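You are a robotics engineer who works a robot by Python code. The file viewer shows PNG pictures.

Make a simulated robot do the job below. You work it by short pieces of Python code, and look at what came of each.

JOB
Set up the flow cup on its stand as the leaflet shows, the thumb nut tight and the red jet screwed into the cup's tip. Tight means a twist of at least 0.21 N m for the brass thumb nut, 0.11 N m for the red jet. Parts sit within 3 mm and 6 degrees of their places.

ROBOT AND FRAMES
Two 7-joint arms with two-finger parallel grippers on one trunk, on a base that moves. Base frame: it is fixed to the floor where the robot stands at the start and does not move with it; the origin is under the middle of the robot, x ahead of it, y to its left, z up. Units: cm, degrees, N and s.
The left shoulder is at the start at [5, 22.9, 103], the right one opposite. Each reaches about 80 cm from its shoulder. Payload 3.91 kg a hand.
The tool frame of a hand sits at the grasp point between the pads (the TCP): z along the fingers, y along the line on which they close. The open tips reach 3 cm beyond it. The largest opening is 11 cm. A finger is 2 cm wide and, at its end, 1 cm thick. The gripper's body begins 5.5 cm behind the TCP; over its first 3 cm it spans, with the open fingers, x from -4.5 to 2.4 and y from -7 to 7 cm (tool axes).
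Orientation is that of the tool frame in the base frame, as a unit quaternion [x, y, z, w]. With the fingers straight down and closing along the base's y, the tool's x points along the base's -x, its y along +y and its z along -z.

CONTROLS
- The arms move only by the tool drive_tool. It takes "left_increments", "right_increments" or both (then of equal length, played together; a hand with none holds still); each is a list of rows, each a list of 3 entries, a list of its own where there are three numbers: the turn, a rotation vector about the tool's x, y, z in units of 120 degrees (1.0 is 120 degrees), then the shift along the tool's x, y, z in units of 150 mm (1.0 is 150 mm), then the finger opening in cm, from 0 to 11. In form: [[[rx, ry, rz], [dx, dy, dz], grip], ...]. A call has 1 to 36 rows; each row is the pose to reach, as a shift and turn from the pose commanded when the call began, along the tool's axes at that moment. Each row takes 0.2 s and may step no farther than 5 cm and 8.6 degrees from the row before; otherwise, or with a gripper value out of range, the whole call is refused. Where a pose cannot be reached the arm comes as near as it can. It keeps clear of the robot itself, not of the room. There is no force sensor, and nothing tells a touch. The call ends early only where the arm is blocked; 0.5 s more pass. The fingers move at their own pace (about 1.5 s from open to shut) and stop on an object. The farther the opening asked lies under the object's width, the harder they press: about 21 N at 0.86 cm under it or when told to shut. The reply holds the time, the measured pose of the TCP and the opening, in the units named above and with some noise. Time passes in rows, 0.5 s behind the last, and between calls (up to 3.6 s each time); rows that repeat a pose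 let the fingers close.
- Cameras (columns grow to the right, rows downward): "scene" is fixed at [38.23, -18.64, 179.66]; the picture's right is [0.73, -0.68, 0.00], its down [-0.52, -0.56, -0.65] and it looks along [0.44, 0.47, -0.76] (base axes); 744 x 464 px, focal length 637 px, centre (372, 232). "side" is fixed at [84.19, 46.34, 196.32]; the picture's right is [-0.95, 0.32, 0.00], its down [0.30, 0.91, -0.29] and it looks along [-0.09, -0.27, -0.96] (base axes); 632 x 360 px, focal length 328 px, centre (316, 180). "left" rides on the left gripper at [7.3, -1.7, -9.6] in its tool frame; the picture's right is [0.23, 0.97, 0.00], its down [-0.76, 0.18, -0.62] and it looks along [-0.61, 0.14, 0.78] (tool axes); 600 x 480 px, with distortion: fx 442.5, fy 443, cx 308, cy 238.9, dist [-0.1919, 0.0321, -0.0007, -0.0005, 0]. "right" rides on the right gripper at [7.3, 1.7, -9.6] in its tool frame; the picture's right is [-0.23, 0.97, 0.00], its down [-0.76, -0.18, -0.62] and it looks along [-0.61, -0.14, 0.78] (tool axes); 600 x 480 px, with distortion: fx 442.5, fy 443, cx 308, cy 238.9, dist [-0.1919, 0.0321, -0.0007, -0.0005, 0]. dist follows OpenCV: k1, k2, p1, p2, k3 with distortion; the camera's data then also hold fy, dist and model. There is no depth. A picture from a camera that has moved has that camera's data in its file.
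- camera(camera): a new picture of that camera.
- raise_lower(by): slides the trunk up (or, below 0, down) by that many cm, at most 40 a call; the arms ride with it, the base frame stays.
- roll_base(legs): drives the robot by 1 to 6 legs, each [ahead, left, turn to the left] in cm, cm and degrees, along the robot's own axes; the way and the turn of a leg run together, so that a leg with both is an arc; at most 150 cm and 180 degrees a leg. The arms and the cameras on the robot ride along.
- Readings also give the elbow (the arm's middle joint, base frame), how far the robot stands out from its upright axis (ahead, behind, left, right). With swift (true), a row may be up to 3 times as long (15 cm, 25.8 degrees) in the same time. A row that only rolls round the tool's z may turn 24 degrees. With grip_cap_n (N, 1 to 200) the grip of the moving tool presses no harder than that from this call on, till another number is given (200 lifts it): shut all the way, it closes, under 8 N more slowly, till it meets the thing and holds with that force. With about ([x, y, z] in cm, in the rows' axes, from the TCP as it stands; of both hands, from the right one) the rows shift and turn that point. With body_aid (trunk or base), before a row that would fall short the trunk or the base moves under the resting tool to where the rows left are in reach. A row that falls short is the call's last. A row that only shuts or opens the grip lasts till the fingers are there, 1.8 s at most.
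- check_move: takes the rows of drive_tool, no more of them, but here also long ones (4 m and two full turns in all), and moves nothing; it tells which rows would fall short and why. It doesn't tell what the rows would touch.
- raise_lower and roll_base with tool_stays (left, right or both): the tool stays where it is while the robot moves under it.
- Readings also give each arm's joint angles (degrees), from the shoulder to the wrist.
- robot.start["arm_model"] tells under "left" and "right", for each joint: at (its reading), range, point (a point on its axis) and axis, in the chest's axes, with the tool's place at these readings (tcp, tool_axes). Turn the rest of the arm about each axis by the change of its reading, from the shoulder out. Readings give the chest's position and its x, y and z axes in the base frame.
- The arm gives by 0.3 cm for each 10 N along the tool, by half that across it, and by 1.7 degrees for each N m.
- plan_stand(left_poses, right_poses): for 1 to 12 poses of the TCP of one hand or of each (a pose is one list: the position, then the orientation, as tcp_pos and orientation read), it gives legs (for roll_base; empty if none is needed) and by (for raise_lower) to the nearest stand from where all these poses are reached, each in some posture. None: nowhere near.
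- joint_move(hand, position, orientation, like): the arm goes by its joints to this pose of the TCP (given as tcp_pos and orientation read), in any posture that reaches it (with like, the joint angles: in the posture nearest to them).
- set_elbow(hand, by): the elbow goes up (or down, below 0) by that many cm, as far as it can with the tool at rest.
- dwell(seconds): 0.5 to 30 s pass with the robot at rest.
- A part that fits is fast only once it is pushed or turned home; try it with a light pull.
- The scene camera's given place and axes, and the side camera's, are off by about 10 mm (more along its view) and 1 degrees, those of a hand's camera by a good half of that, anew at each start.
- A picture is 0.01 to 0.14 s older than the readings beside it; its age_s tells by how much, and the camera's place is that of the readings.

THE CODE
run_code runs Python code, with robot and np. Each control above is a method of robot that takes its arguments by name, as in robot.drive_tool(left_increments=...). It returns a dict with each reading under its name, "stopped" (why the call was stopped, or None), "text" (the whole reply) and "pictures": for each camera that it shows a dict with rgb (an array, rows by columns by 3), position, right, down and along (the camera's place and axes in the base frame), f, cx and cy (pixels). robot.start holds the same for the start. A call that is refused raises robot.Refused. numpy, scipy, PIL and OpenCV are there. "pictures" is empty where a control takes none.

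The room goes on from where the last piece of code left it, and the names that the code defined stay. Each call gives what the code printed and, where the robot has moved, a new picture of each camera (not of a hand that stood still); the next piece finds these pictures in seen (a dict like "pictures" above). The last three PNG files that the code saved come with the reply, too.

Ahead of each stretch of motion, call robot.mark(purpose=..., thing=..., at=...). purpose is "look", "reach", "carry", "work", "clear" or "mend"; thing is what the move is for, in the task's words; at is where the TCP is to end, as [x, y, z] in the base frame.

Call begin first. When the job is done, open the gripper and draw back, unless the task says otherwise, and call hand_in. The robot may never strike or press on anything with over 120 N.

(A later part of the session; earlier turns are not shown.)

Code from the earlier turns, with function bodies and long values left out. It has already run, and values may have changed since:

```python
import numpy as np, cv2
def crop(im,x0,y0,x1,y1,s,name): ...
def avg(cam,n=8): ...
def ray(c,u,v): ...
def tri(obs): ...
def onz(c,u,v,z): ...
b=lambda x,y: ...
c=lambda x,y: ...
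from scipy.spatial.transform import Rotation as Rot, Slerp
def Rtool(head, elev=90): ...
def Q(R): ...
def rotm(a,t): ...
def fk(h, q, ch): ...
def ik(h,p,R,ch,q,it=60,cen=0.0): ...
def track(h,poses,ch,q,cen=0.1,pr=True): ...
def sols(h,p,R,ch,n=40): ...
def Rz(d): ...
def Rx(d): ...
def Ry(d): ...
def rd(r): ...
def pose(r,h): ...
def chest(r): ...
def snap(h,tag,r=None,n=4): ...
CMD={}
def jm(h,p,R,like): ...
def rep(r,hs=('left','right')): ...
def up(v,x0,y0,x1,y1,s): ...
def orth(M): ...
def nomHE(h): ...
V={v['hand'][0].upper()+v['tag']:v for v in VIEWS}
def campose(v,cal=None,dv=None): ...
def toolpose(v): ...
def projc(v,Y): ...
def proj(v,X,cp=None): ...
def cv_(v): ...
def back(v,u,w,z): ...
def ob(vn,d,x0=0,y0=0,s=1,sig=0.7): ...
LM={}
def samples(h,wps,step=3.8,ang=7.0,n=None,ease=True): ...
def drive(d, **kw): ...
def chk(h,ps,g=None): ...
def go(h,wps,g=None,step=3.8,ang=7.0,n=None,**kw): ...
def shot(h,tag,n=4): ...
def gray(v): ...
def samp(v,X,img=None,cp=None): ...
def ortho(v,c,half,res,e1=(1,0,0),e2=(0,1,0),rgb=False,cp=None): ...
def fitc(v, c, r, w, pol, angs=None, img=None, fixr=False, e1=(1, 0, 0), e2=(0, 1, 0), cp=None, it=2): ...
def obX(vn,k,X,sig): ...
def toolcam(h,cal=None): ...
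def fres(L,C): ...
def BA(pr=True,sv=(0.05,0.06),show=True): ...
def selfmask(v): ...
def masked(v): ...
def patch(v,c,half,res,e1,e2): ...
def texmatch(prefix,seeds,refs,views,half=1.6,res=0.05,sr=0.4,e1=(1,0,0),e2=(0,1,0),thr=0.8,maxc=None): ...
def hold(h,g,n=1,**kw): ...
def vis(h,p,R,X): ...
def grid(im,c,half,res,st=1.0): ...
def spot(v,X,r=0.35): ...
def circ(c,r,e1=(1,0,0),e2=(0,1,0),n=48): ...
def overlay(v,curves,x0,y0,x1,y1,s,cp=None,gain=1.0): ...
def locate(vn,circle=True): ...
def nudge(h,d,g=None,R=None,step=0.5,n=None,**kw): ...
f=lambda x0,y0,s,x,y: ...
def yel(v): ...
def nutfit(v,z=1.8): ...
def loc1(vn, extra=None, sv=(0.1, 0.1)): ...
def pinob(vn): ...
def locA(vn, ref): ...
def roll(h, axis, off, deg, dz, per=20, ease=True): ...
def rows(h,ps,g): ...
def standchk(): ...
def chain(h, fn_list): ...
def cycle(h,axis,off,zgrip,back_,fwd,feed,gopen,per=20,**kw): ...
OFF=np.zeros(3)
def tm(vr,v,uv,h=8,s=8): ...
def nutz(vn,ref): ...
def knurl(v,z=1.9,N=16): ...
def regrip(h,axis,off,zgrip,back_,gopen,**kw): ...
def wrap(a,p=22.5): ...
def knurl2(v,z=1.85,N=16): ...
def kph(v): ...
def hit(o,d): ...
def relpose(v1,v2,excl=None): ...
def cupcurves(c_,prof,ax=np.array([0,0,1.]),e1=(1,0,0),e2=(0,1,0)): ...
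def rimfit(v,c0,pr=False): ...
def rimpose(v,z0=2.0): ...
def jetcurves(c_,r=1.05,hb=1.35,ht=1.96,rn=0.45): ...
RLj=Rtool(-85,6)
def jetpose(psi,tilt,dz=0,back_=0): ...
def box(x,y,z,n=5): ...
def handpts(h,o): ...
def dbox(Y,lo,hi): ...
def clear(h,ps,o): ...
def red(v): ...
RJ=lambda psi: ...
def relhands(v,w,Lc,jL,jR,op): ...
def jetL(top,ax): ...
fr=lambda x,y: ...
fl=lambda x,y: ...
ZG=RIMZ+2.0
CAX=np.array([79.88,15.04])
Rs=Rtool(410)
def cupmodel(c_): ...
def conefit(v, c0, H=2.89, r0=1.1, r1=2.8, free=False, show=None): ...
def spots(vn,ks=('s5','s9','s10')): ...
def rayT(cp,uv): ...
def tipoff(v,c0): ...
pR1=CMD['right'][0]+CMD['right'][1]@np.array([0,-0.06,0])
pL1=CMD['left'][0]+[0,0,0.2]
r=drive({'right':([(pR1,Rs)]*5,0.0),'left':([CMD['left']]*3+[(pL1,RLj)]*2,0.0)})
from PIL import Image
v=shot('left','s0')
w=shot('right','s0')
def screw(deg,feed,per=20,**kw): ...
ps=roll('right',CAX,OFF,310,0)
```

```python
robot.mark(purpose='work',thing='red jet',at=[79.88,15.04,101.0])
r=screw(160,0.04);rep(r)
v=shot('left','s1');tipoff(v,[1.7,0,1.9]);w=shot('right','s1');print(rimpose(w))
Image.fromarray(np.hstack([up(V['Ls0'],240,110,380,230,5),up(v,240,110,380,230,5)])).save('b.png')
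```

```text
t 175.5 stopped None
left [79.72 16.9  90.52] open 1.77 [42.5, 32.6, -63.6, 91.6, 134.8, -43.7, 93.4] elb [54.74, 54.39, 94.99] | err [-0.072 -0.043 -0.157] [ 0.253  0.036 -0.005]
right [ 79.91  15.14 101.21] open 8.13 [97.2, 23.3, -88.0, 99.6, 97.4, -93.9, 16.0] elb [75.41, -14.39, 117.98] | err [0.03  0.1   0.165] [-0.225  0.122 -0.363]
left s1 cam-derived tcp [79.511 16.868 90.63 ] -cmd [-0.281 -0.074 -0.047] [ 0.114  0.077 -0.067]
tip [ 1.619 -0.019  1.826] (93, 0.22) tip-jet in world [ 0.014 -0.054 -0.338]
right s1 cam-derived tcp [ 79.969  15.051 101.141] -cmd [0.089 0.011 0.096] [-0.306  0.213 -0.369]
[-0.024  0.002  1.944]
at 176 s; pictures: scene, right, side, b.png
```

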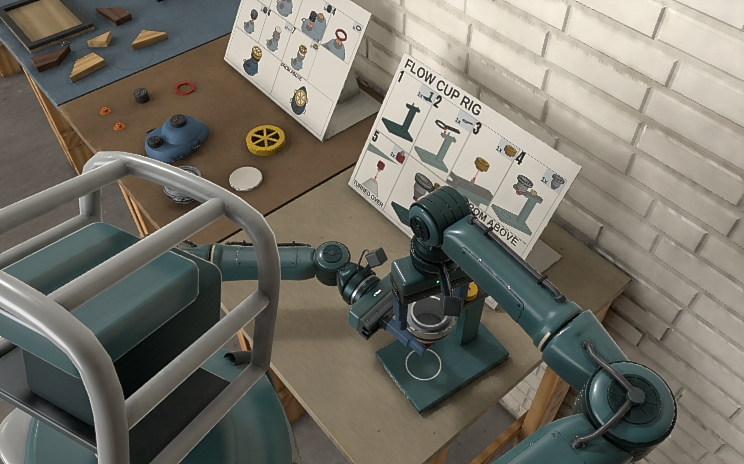

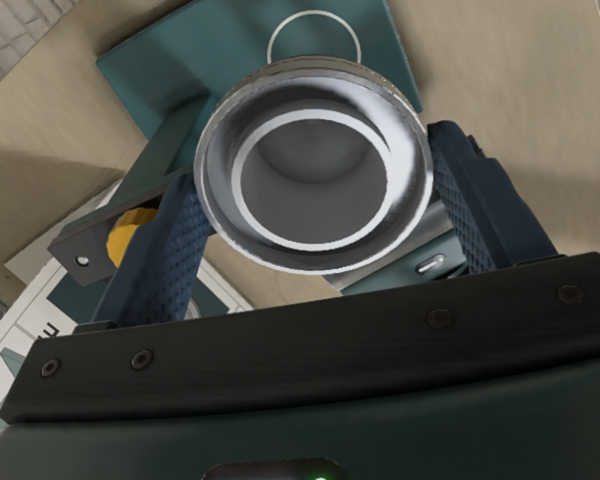

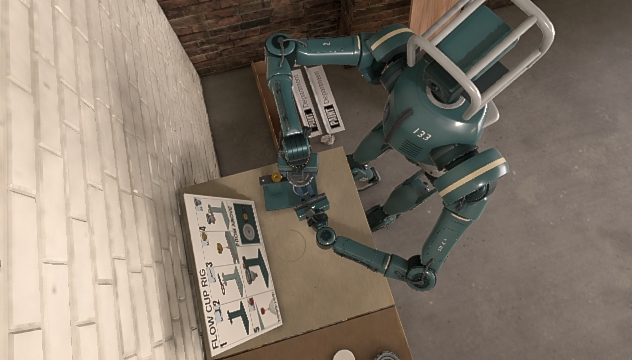

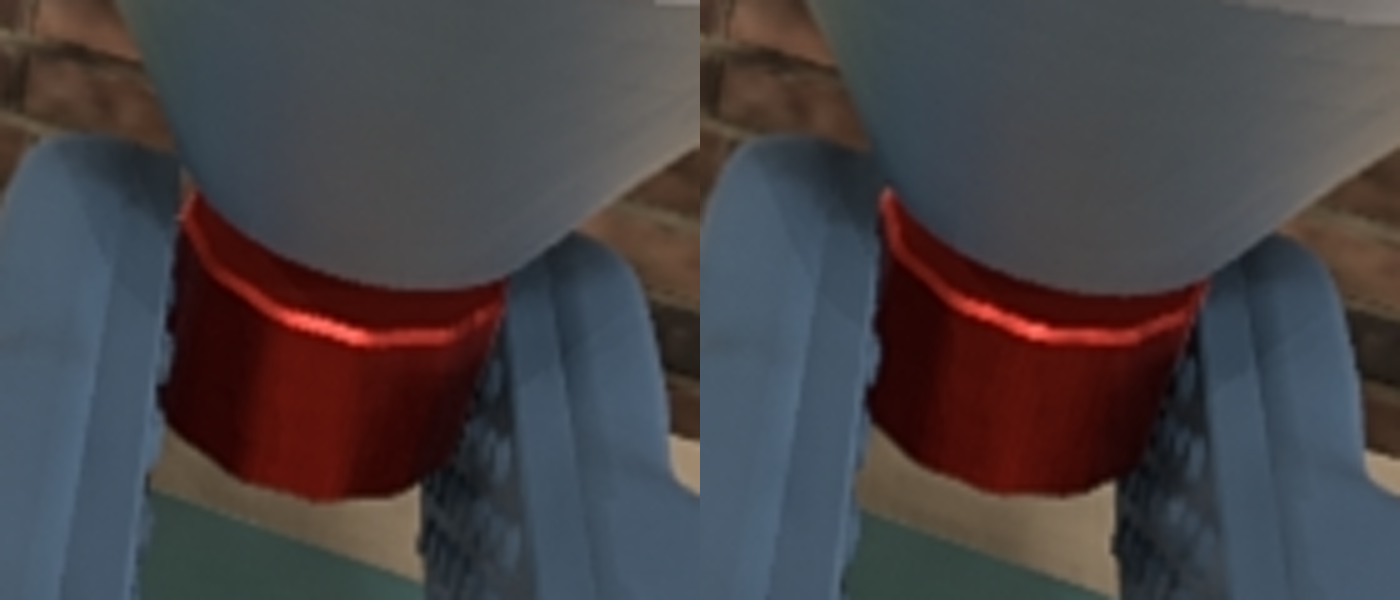

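```python
from scipy.ndimage import gaussian_filter1d
def edges(v,cols=range(296,330,4)):
    im=v['rgb'].astype(float);red=im[...,0]-0.5*(im[...,1]+im[...,2]);out=[]
    for c in cols:
        g=im[145:225,c-1:c+2,1].mean(1);rr=red[145:225,c-1:c+2].mean(1)
        i=np.argmax(rr>18);seg=g[max(i-4,0):i+4];hi=seg[:2].mean();lo=seg[-2:].min()
        t=145+max(i-4,0)+np.clip((seg-lo)/(hi-lo),0,1).sum()-.5
        R_=im[145:225,c-1:c+2,0].mean(1);j=i+np.argmax(R_[i:i+20]);w_=R_[j-2:j+3]-R_[j-2:j+3].min();ch=145+(np.arange(j-2,j+3)*w_).sum()/w_.sum()
        k=j+12+np.argmax(g[j+12:]>45);seg=g[k-4:k+4];b=145+k-4+(1-np.clip((seg-seg[:2].mean())/(seg[-2:].mean()-seg[:2].mean()),0,1)).sum()-.5
        out.append((t,ch,b))
    return np.array(out)
for k in ['Lr4','Lr5','Ls0','Ls1']:
    e=edges(V[k]);print(k,e.mean(0).round(2),'gap px',(e[:,1]-e[:,0]).mean().round(2),(e[:,1]-e[:,0]).round(1))
pc,Rc=campose(V['Ls1']);pt,Rt=toolpose(V['Ls1'])
X=pt+Rt@np.array([1.27,0,1.0]);print(proj(V['Ls1'],np.array([X,X+[0,0,.1]])))
```

```text
Lr4 [165.39 175.83 208.82] gap px 10.44 [11.7 11.2 10.7 10.7 10.8 10.6  9.6  9.3  9.3]
Lr5 [165.34 175.78 208.82] gap px 10.44 [11.6 11.2 10.8 10.8 10.8 10.5  9.6  9.4  9.3]
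Ls0 [165.33 175.78 208.82] gap px 10.45 [11.6 11.2 10.8 10.8 10.9 10.5  9.6  9.4  9.3]
Ls1 [166.63 175.43 206.34] gap px 8.81 [9.3 9.4 9.5 9.5 9.1 8.4 8.3 8.3 7.5]
[[309.999 170.123]
 [310.809 167.311]]
at 176 s; pictures: none, as the robot has not moved
```

```python
r=screw(150,0.03);rep(r)
v=shot('left','s2');tipoff(v,[1.6,0,1.9]);w=shot('right','s2');print(rimpose(w));e=edges(v);print(e.mean(0).round(2))
Image.fromarray(np.hstack([up(V['Ls1'],240,110,380,230,5),up(v,240,110,380,230,5)])).save('b.png')
```

```text
t 177.8 stopped None
left [79.71 16.89 90.57] open 1.77 [42.5, 32.5, -63.7, 91.4, 134.8, -43.8, 93.2] elb [54.6, 54.52, 95.02] | err [-0.082 -0.053 -0.137] [ 0.309 -0.016 -0.068]
right [ 79.92  15.15 101.22] open 8.13 [102.7, 23.4, -94.9, 99.7, 101.7, -88.2, 164.8] elb [75.17, -14.58, 121.0] | err [0.04  0.11  0.175] [ 0.147  0.176 -0.183]
left s2 cam-derived tcp [79.575 16.878 90.688] -cmd [-0.217 -0.065 -0.019] [ 0.176 -0.059 -0.1  ]
tip [ 1.596 -0.013  1.799] (95, 0.25) tip-jet in world [ 0.005 -0.026 -0.359]
right s2 cam-derived tcp [ 79.908  15.114 101.138] -cmd [0.028 0.074 0.093] [ 0.1    0.085 -0.238]
[0.016 0.009 1.886]
[167.89 175.45 205.44]
at 178 s; pictures: scene, right, side, b.png
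```

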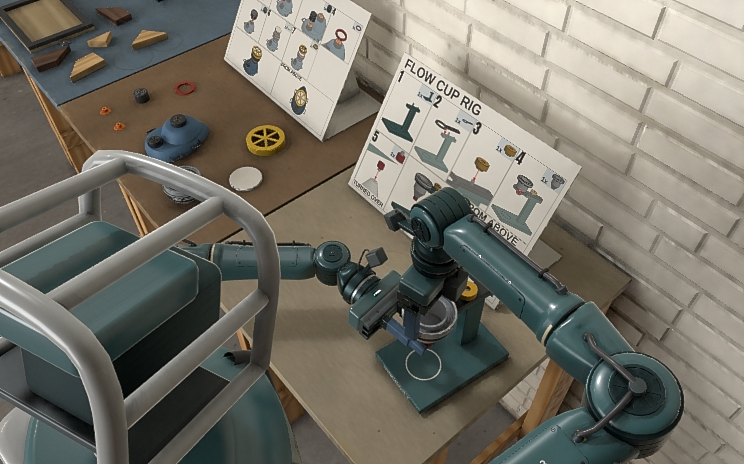

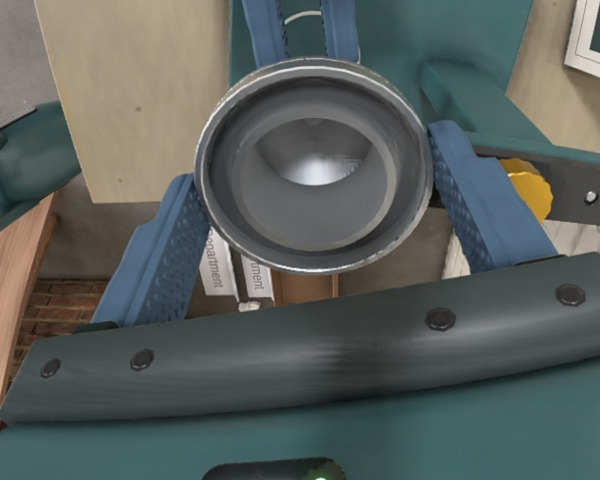

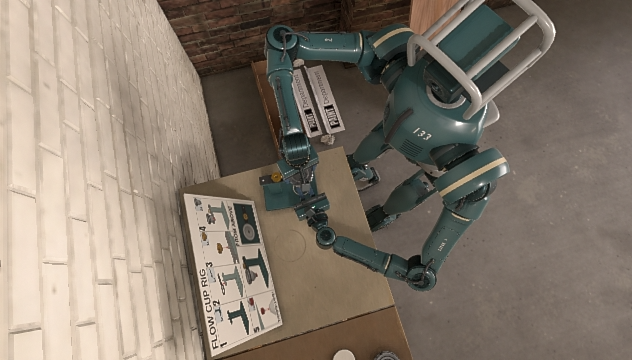

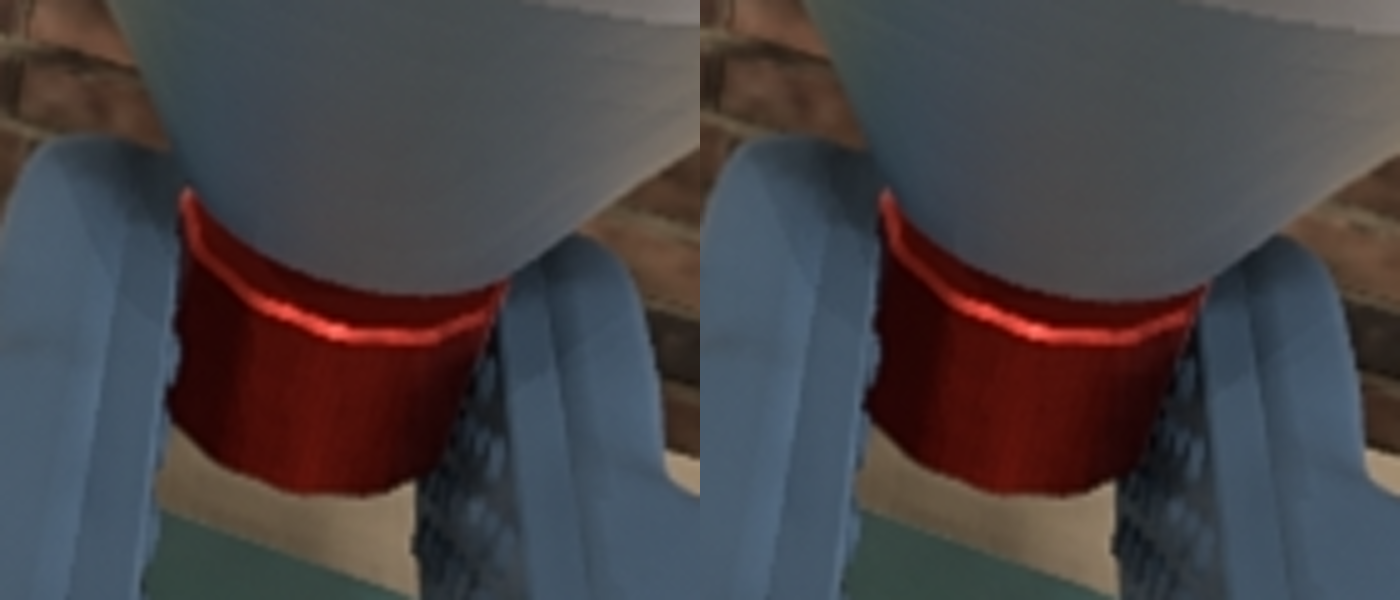

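```python
def edgey(v,c,y0,y1,hw=3):
    g=gaussian_filter1d(v['rgb'][y0:y1,c-hw:c+hw+1].astype(float).mean((1,2)),0.8);d=np.abs(np.gradient(g));i=np.argmax(d[2:-2])+2;a,b_,c_=d[i-1:i+2]
    return y0+i+0.5*(a-c_)/(a-2*b_+c_)
Image.fromarray(np.vstack([np.hstack([up(V[k],330,0,550,130,3) for k in ks]) for ks in (['Lr2','Lr3'],['Ls0','Ls2'])])).save('b.png')
for k in ['Lr1','Lr2','Lr3','Lr4','Lr5','Ls0','Ls1','Ls2']:
    v=V[k];print(k,v['cmd'][0],toolpose(v)[0],'ring',round(edgey(v,420,8,50),2),round(edgey(v,490,10,50),2),'cone',round(edgey(v,400,90,135),2))
```

```text
Lr1 [79.302 21.433 89.297] [79.325 21.316 89.353] ring 11.63 27.89 cone 117.6
Lr2 [79.682 17.033 89.317] [79.574 17.036 89.22 ] ring 39.67 34.88 cone 123.05
Lr3 [79.832 16.953 89.937] [79.671 16.921 89.944] ring 40.66 32.66 cone 95.77
Lr4 [79.792 16.943 90.437] [79.601 16.867 90.341] ring 12.38 25.44 cone 126.09
Lr5 [79.792 16.943 90.637] [79.743 16.951 90.482] ring 16.6 28.71 cone 125.92
Ls0 [79.792 16.943 90.637] [79.743 16.951 90.482] ring 16.6 28.71 cone 125.93
Ls1 [79.792 16.943 90.677] [79.511 16.868 90.63 ] ring 28.32 39.08 cone 126.77
Ls2 [79.792 16.943 90.707] [79.575 16.878 90.688] ring 31.54 42.96 cone 127.78
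at 178 s; pictures: b.png
```

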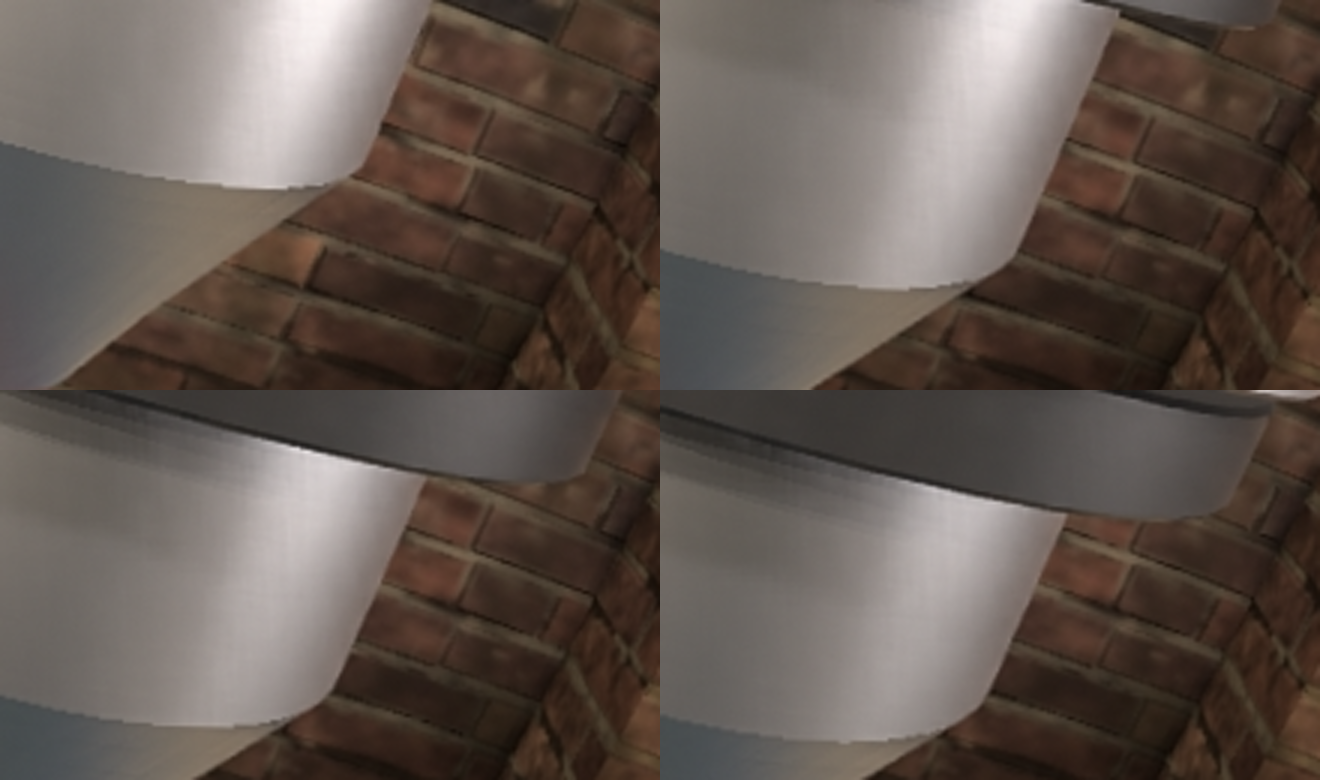

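```python
def back(deg,lift=1.5,per=22):
    ps=roll('right',CAX,OFF,-deg,0,per=per);n=len(ps);z0=CMD['right'][0][2]
    return [(np.r_[p[:2],z0+(ZG-z0)*(i+1)/n+lift*np.sin(np.pi*(i+1)/n)**2],R) for i,(p,R) in enumerate(ps)]
def cyc(bdeg,deg,feed,per=22,o=9.0,dry=False):
    h='right'
    ps,gs=chain(h,[(lambda:[CMD[h]],o),(lambda:back(bdeg),o),(lambda:[CMD[h]],0.0),(lambda:roll(h,CAX,OFF,deg,0,per=per),0.0)])
    n=len(ps);m=sum(1 for g in gs if g==0.0)-1;p,R=CMD['left']
    pl=[(p,R)]*(n-m)+[(p+np.array([0,0,feed*(i+1)/m]),R) for i in range(m)]
    if dry:
        print(n,clear(h,ps[:n-m-1],o),chk(h,ps,gs));return
    return drive({h:(ps,gs),'left':(pl,0.0)})
cyc(310,310,0.0,dry=True)
```

```text
34 {'leaflet': 18.0, 'head': 0.3, 'nut': 0.2, 'column': 2.0, 'plate': 14.7, 'table': 16.1, 'cup': 0.4} every row is in reach
at 178 s; pictures: scene, side
```

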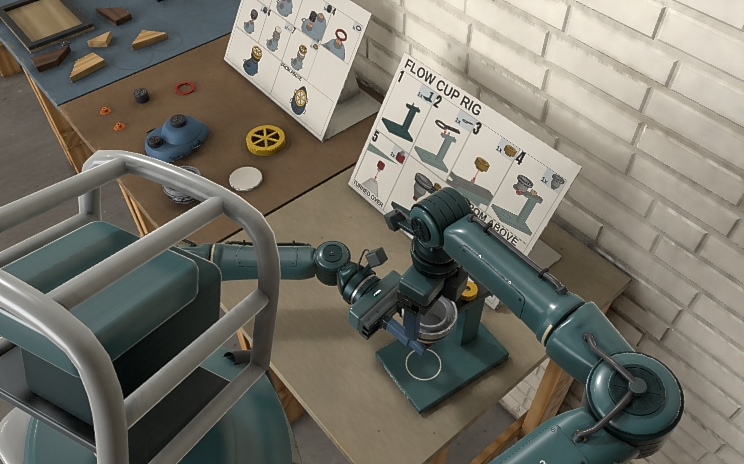

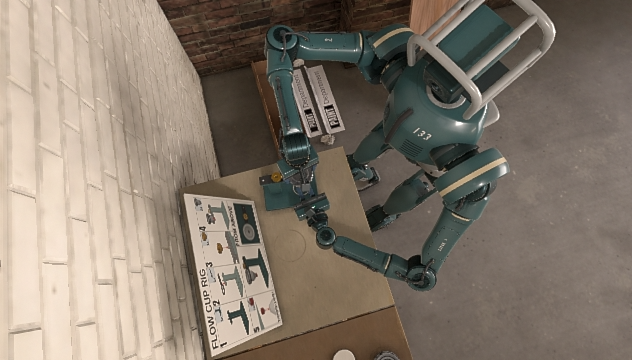

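```python
def nutclear(ps,o):
    Pt=handpts('right',o);out=[]
    for p,R in ps:
        X=p+Pt@R.T;rr=np.hypot(*(X-LM['stud'])[:,:2].T);out.append(round(float(dbox(np.c_[rr,X[:,2]],(0,97),(1.5,99.2))),2))
    return out
for lift in (1.5,2.0): print(lift,nutclear([CMD['right']]+back(310,lift),8.9))
print(nutclear([CMD['right']],8.13))
```

```text
1.5 [0.48, 1.23, 3.09, 4.73, 6.05, 4.45, 2.8, 0.98, 0.43, 0.39, 1.77, 3.56, 5.2, 5.59, 3.97, 2.25, 1.3]
2.0 [0.48, 1.23, 3.09, 4.73, 6.05, 4.45, 2.85, 1.21, 0.87, 0.8, 1.84, 3.57, 5.2, 5.59, 3.97, 2.25, 1.3]
[0.77]
at 178 s; pictures: none, as the robot has not moved
```

```python
back.__defaults__=(2.0,22)
r=cyc(310,310,0.0,o=8.9);rep(r)
def look(tag,prev):
    v=shot('left',tag);tipoff(v,[1.5,0,1.9]);w=shot('right',tag);print('rim',rimpose(w))
    try: print('edges',edges(v).mean(0).round(2),'ring',round(edgey(v,490,20,70),2))
    except Exception as e: print(e)
    Image.fromarray(np.hstack([up(V['L'+prev],240,110,380,230,5),up(v,240,110,380,230,5)])).save('b.png');Image.fromarray(v['rgb']).save('a.png')
look('s3','s2')
```

```text
Traceback (most recent call last):
  File "code93", line 2, in <module>
    r=cyc(310,310,0.0,o=8.9);rep(r)
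  File "code91", line 11, in cyc
    return drive({h:(ps,gs),'left':(pl,0.0)})
  File "code13", line 31, in drive
    r=rd(robot.drive_tool(**a,**kw))
         ~~~~~~~~~~~~~~~~^^^^^^^^^^
Refused: row 3 steps farther than a row can; nothing moved
at 178 s; pictures: scene, side
```

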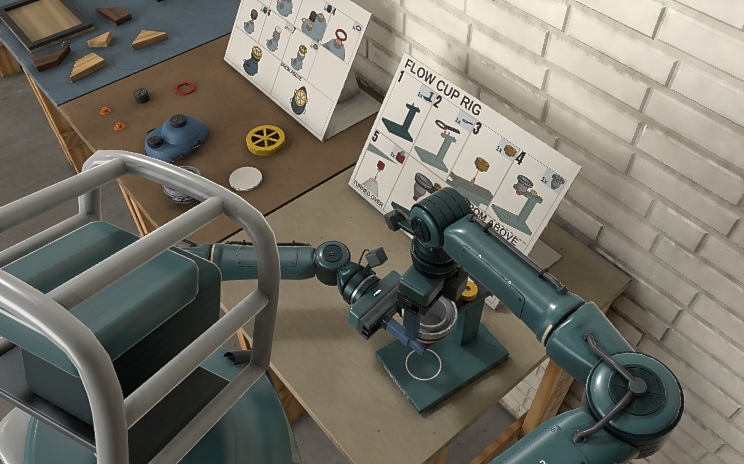

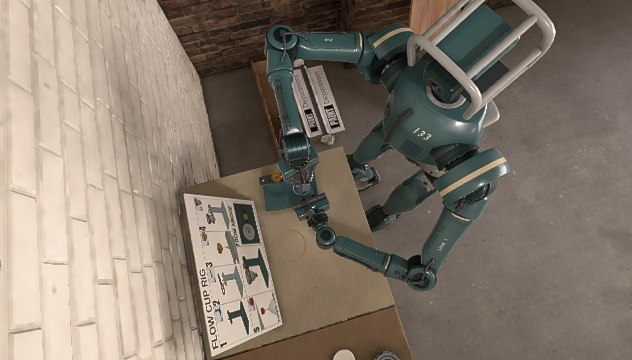

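```python
def back(deg,lift=1.9):
    p0,R0=CMD['right'];m=int(np.ceil((deg-32)/23.5));a=np.r_[8,16,16+(deg-32)*np.arange(1,m+1)/m,deg-8,deg,deg]
    z=np.r_[ZG+.55*lift,ZG+lift,[ZG+lift]*m,ZG+.35*lift,ZG,ZG]
    return [(np.r_[CAX,zz],Rz(aa)@R0) for aa,zz in zip(a,z)]
print(nutclear(back(310),8.9))
r=cyc(310,310,0.0,o=8.9,per=22.5);rep(r)
def look(tag,prev):
    v=shot('left',tag);tipoff(v,[1.5,0,1.9]);w=shot('right',tag);print('rim',rimpose(w))
    try: print('edges',edges(v).mean(0).round(2),'ring',round(edgey(v,490,20,70),2))
    except Exception as e: print(e)
    Image.fromarray(np.hstack([up(V['L'+prev],240,110,380,230,5),up(v,240,110,380,230,5)])).save('b.png');Image.fromarray(v['rgb']).save('a.png')
look('s3','s2')
```

```text
[1.04, 1.87, 3.8, 5.6, 5.09, 3.28, 1.34, 0.75, 0.8, 2.34, 4.21, 6.0, 4.67, 2.85, 2.03, 1.3, 1.3]
t 185.6 stopped None
left [79.62 16.93 90.79] open 1.76 [42.5, 32.5, -63.5, 91.5, 135.0, -43.8, 93.2] elb [54.6, 54.52, 95.02] | err [-0.172 -0.013  0.083] [ 0.144 -0.083 -0.011]
right [ 79.86  15.02 100.97] open 8.15 [98.6, 23.7, -90.4, 100.1, 98.3, -91.5, 165.4] elb [75.26, -14.6, 118.68] | err [-0.02  -0.02  -0.025] [ 0.088 -0.074 -0.022]
left s3 cam-derived tcp [79.694 16.899 90.729] -cmd [-0.098 -0.044  0.022] [-0.022 -0.073 -0.055]
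tip [ 1.494 -0.01   1.846] (94, 0.25) tip-jet in world [ 0.006 -0.063 -0.465]
right s3 cam-derived tcp [ 79.881  15.022 100.899] -cmd [ 0.001 -0.018 -0.096] [ 0.154 -0.068 -0.032]
rim [0.054 0.008 1.518]
edges [170.37 175.3  207.08] ring 58.32
at 186 s; pictures: scene, side, b.png, a.png
```

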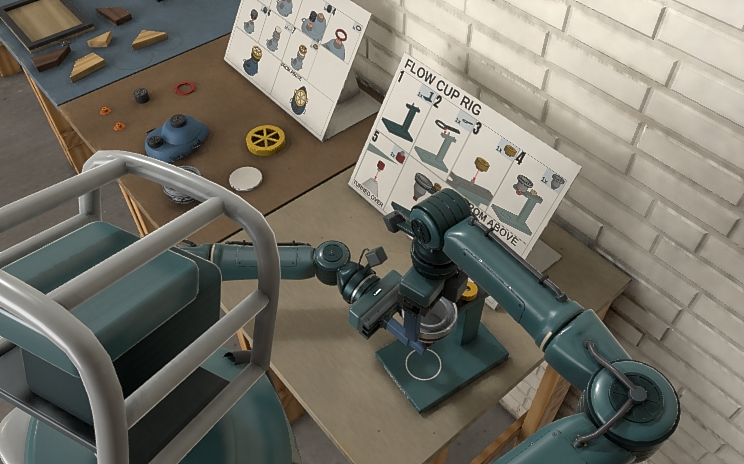

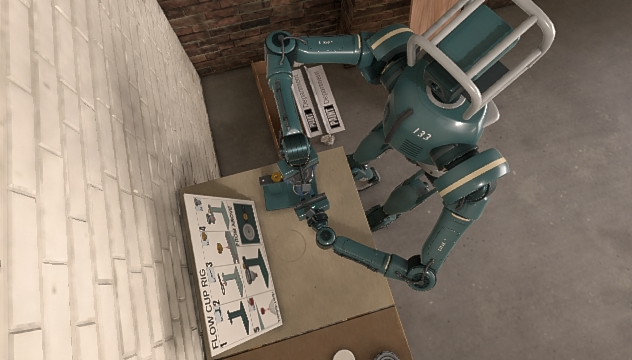

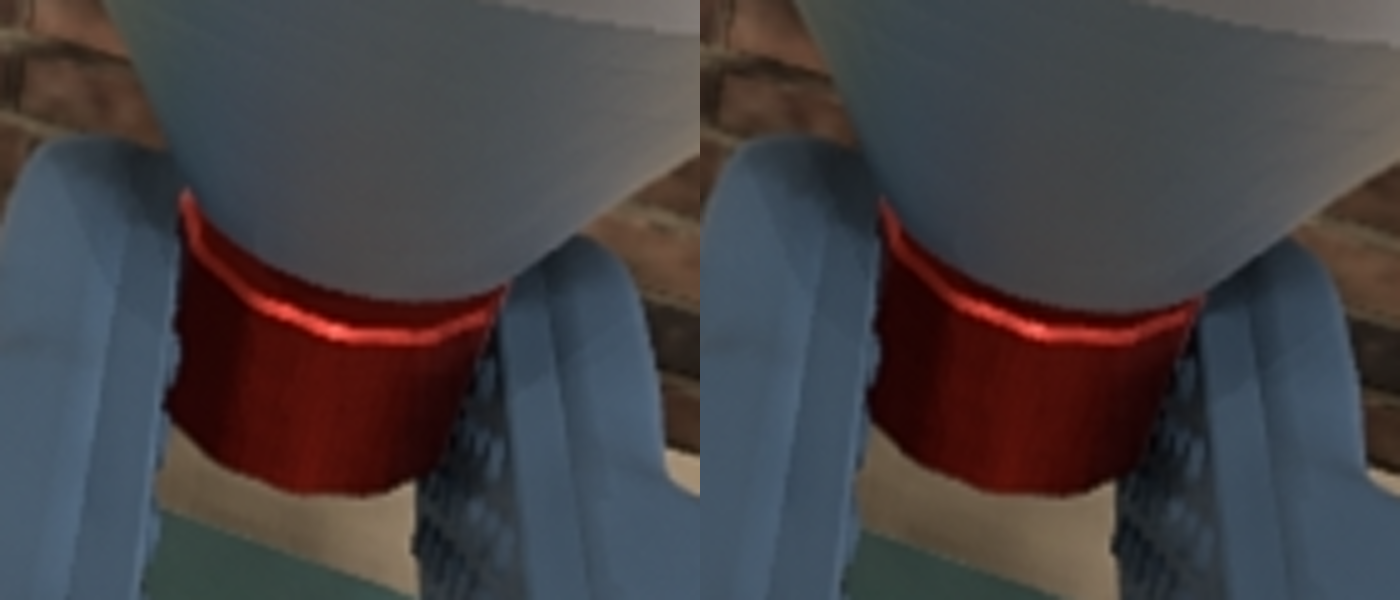

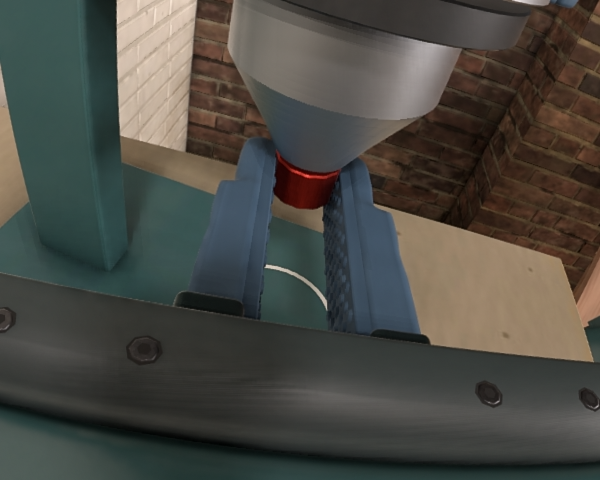

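```python
r=cyc(310,310,0.0,o=8.9,per=22.5);rep(r);look('s4','s3')
```

```text
t 193.4 stopped None
left [79.62 16.95 90.77] open 1.76 [42.5, 32.6, -63.4, 91.7, 135.0, -43.7, 93.2] elb [54.59, 54.4, 95.1] | err [-0.172  0.007  0.063] [-0.08  -0.201 -0.131]
right [ 79.94  14.84 101.07] open 8.16 [95.2, 23.7, -85.9, 100.4, 95.5, -95.1, 166.1] elb [75.54, -14.8, 117.3] | err [ 0.06  -0.2    0.075] [ 0.028 -0.323 -0.022]
left s4 cam-derived tcp [79.543 16.888 90.741] -cmd [-0.248 -0.055  0.034] [-0.234 -0.124 -0.043]
tip [1.389 0.008 1.872] (93, 0.47) tip-jet in world [-0.011 -0.079 -0.572]
right s4 cam-derived tcp [ 79.988  14.981 100.929] -cmd [ 0.108 -0.059 -0.066] [ 0.145 -0.323 -0.073]
rim [0.135 0.011 1.712]
edges [172.24 175.25 205.46] ring 58.66
at 193 s; pictures: scene, side, b.png, a.png
```

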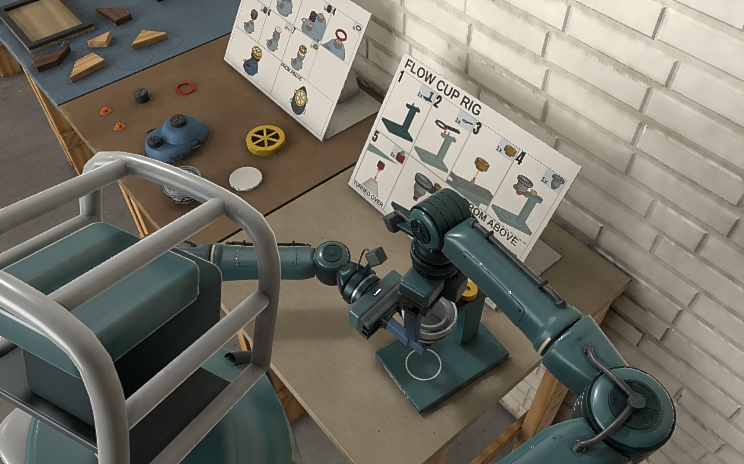

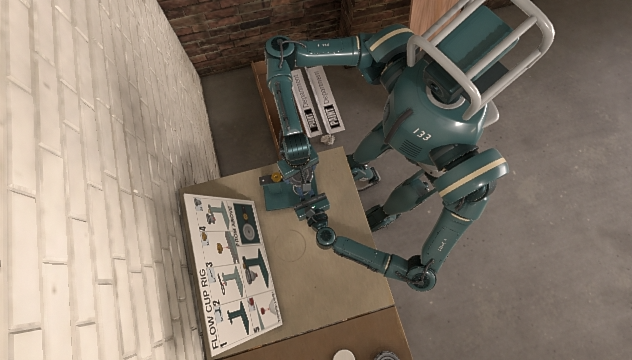

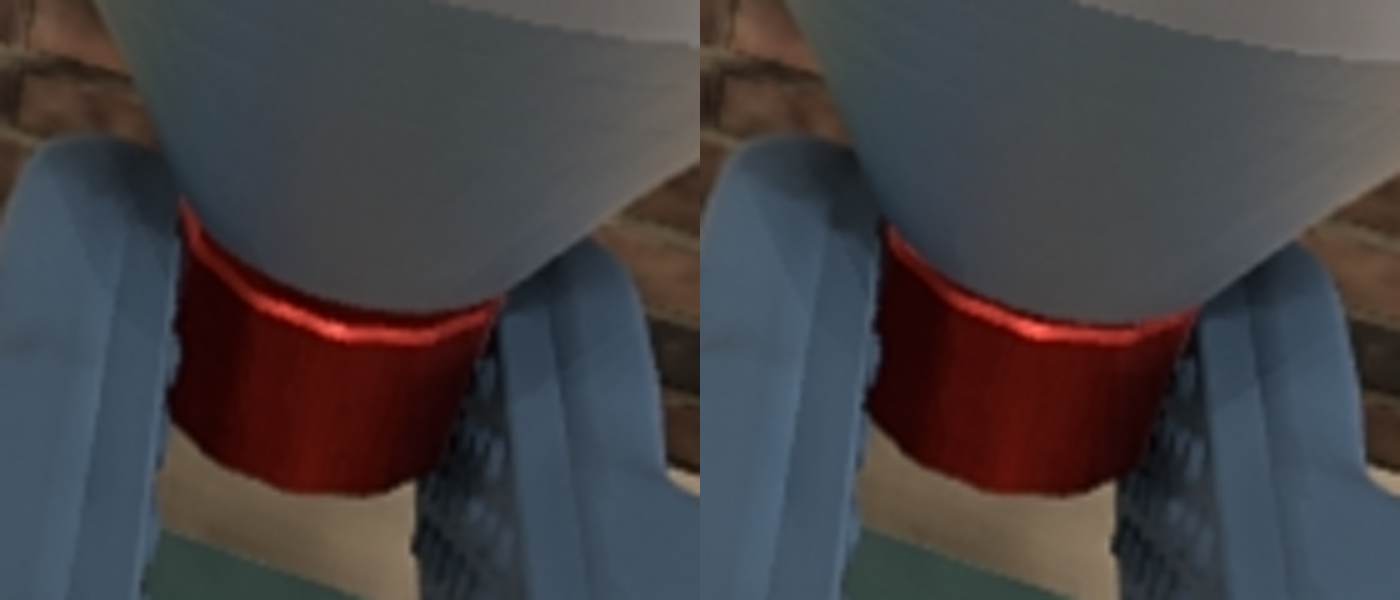

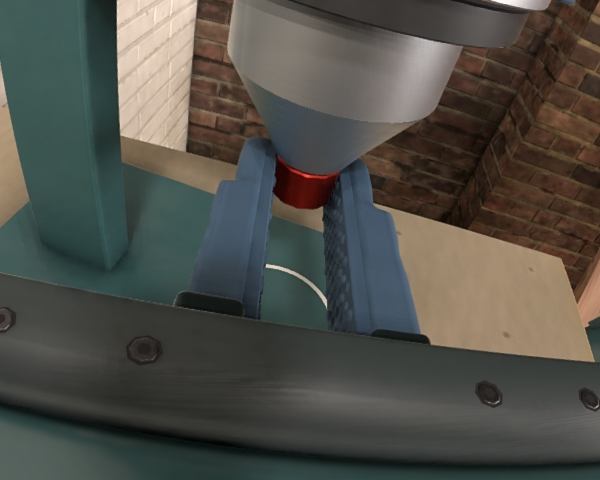

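```python
r=cyc(310,200,0.0,o=8.9,per=22.5);rep(r);look('s5','s4')
for k in ['s2','s3','s4','s5']: print(k,[round(edgey(V['L'+k],c,100,124),2) for c in (370,385,400)])
```

```text
t 200.7 stopped None
left [79.62 16.94 90.77] open 1.76 [42.3, 32.4, -63.5, 91.3, 134.9, -43.9, 92.9] elb [54.72, 54.51, 95.34] | err [-0.172 -0.003  0.063] [ 0.086 -0.134 -0.188]
right [ 79.91  14.88 101.03] open 8.15 [94.2, 23.4, -85.4, 100.0, 94.9, -95.8, 56.0] elb [75.62, -14.65, 116.95] | err [ 0.03  -0.16   0.035] [-0.221 -0.059 -0.093]
left s5 cam-derived tcp [79.735 16.946 90.772] -cmd [-0.056  0.004  0.065] [-0.045 -0.083 -0.121]
tip [ 1.354 -0.016  1.847] (90, 0.38) tip-jet in world [ 0.01  -0.049 -0.605]
right s5 cam-derived tcp [ 79.87   14.923 100.737] -cmd [-0.01  -0.117 -0.258] [-0.314  0.013 -0.017]
rim [-0.048  0.009  1.751]
edges [174.24 175.35 206.13] ring 57.59
s2 [np.float64(115.43), np.float64(116.31), np.float64(116.52)]
s3 [np.float64(117.91), np.float64(119.15), np.float64(118.88)]
s4 [np.float64(121.64), np.float64(123.16), np.float64(114.95)]
s5 [np.float64(124.28), np.float64(112.73), np.float64(121.67)]
at 201 s; pictures: scene, right, side, b.png, a.png
```

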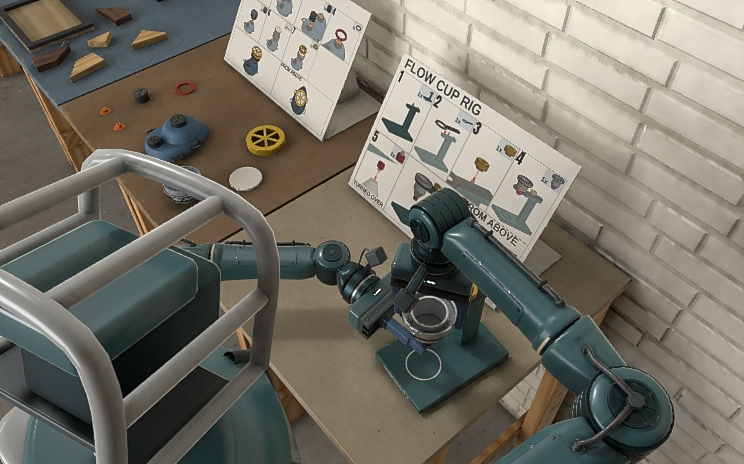

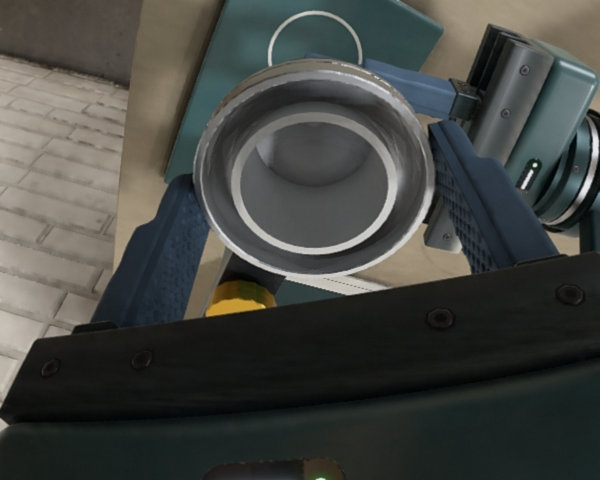

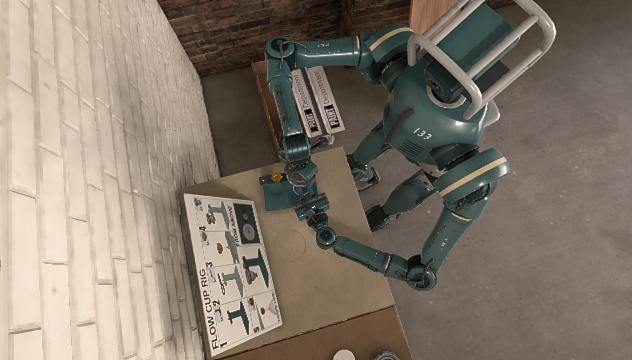

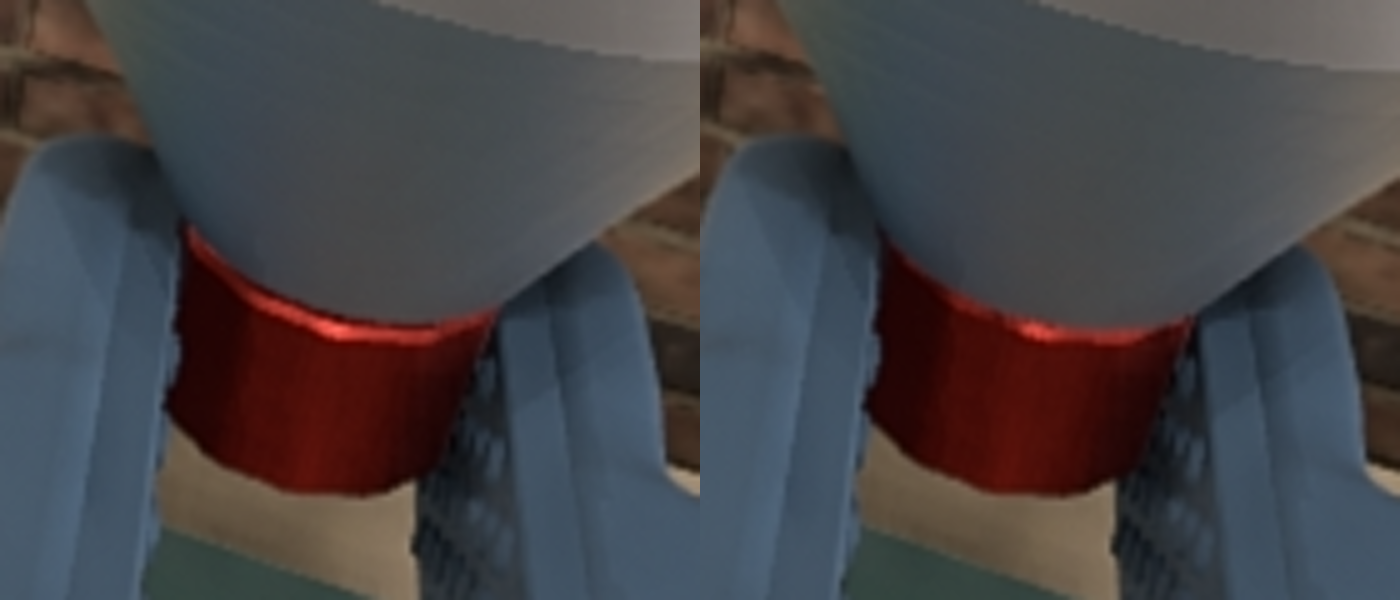

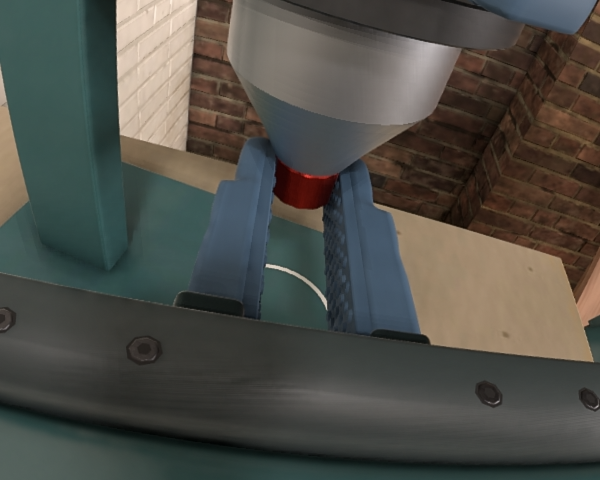

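```python
def jetdiff(a,b_):
    A=a['rgb'][180:208,285:330].astype(float);B=b_['rgb'][180:208,285:330].astype(float);A=A[...,0]/A[...,0].mean();B=B[...,0]/B[...,0].mean();return round(float(np.abs(A-B).mean()),3)
print('ref diffs',jetdiff(V['Ls4'],V['Ls5']),jetdiff(V['Ls3'],V['Ls4']),jetdiff(V['Ls0'],V['Ls1']))
def yawlag(r,h='right'): return np.degrees(Rot.from_matrix(pose(r,h)[1]@CMD[h][1].T).as_rotvec())[2]
kk=5
def step(deg,per=20):
    global kk
    r=drive({'right':(roll('right',CAX,OFF,deg,0,per=per),0.0)});kk+=1
    v=snap('left','s%d'%kk,n=3);v['cmd']=CMD['left'];V['Ls%d'%kk]=v;d=jetdiff(V['Ls%d'%(kk-1)],v)
    print(kk,'t',r['time'],'q7',r['right_joint angles'][6],'lagR %.2f yawL %.2f'%(yawlag(r),yawlag(r,'left')),'openL',r['left_opening'],'jetdiff',d,'cone',round(edgey(v,370,112,140),2))
    return r,d
for i in range(2):
    r,d=step(55)
    if yawlag(r)>0.15 or d>0.07 or r['left_opening']>1.80: break
Image.fromarray(np.hstack([up(V['Ls5'],240,110,380,230,5),up(V['Ls%d'%kk],240,110,380,230,5)])).save('b.png')
```

```text
ref diffs 0.013 0.015 0.111
6 t 202.4 q7 110.8 lagR 0.04 yawL -0.13 openL 1.76 jetdiff 0.014 cone 123.58
7 t 203.6 q7 165.9 lagR -0.18 yawL -0.02 openL 1.76 jetdiff 0.014 cone 124.24
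at 204 s; pictures: scene, right, side, b.png
```

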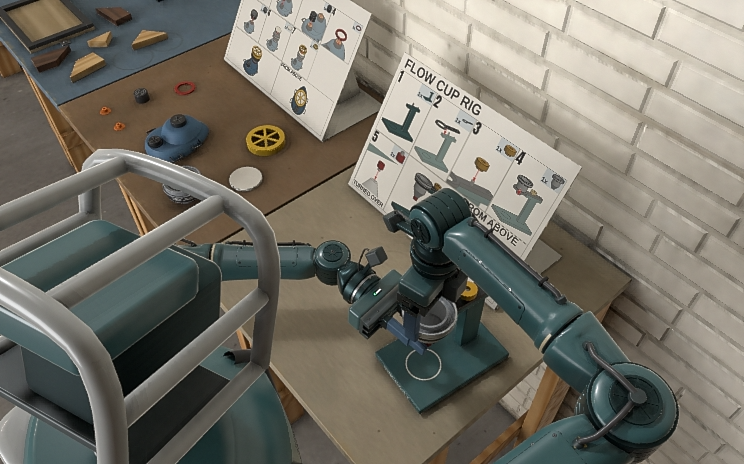

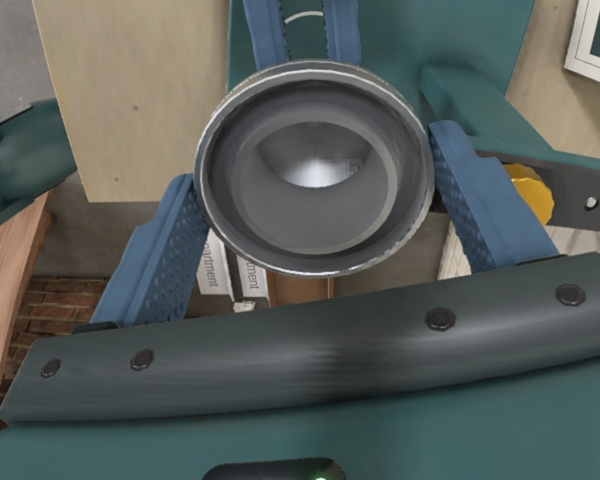

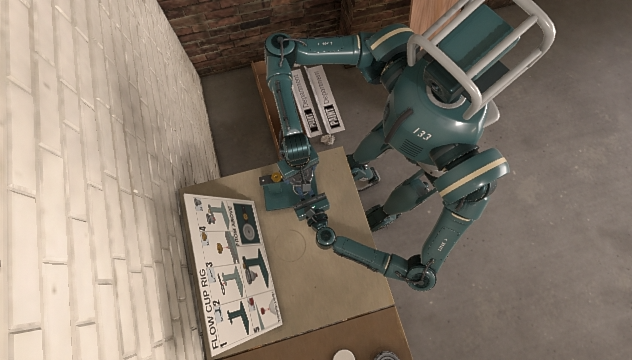

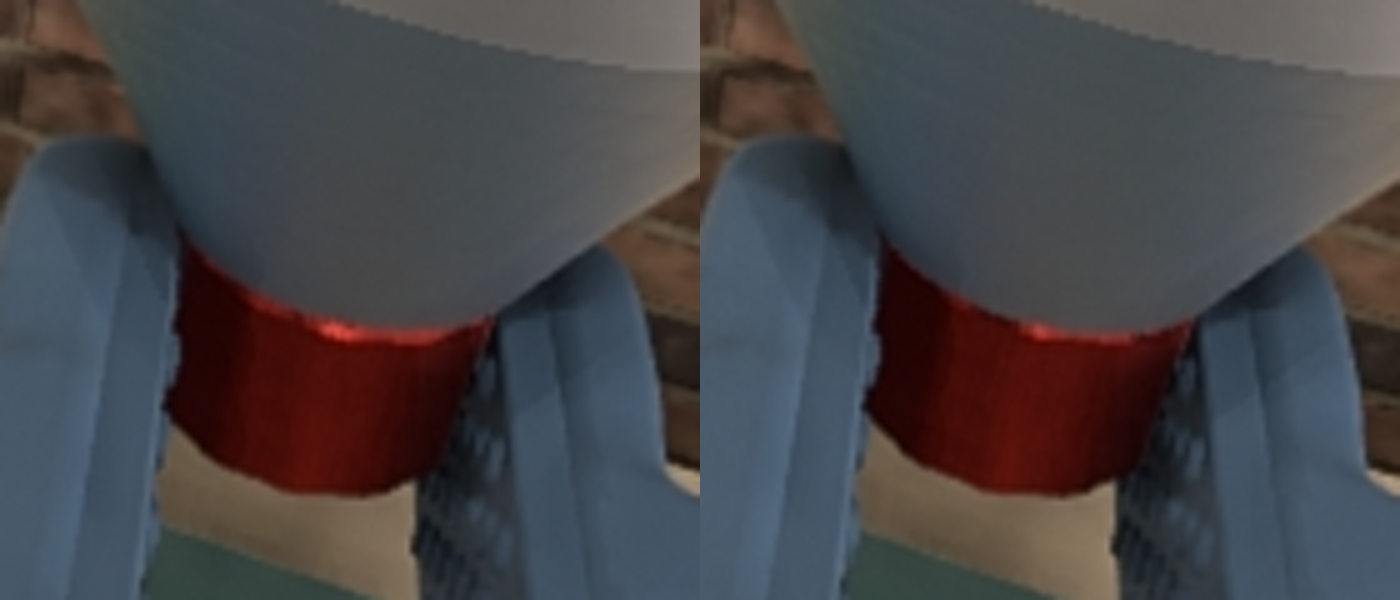

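```python
def status(r):
    global kk
    kk+=1;v=snap('left','s%d'%kk,n=3);v['cmd']=CMD['left'];V['Ls%d'%kk]=v;d=jetdiff(V['Ls%d'%(kk-1)],v)
    print(kk,'t',r['time'],'q7',r['right_joint angles'][6],'lagR %.2f yawL %.2f'%(yawlag(r),yawlag(r,'left')),'openL',r['left_opening'],'jetdiff',d,'cone',round(edgey(v,370,112,140),2));return d
r=cyc(310,120,0.0,o=8.9,per=22.5);d=status(r)
seated=lambda r,d: yawlag(r)>0.2 or d>0.05 or r['left_opening']>1.79
for i in range(3):
    if seated(r,d): break
    r,d=step(62)
rep(r)
Image.fromarray(np.hstack([up(V['Ls7'],240,110,380,230,5),up(V['Ls%d'%kk],240,110,380,230,5)])).save('b.png')
```

```text
8 t 209.9 q7 -23.6 lagR -0.05 yawL -0.00 openL 1.76 jetdiff 0.025 cone 125.61
9 t 211.2 q7 37.9 lagR 0.05 yawL -0.19 openL 1.76 jetdiff 0.022 cone 125.12
10 t 212.6 q7 100.3 lagR -0.14 yawL -0.31 openL 1.87 jetdiff 0.166 cone 122.36
t 212.6 stopped None
left [79.69 17.16 90.81] open 1.87 [42.4, 32.4, -63.7, 90.9, 135.7, -44.1, 92.0] elb [54.58, 54.32, 95.6] | err [-0.102  0.217  0.103] [-0.138 -0.252 -0.308]
right [ 79.87  14.96 101.33] open 8.15 [91.7, 23.3, -82.3, 100.3, 92.6, -98.2, 100.3] elb [75.82, -14.42, 115.72] | err [-0.01  -0.08   0.335] [-0.17  -0.441 -0.136]
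at 213 s; pictures: scene, right, side, b.png
```

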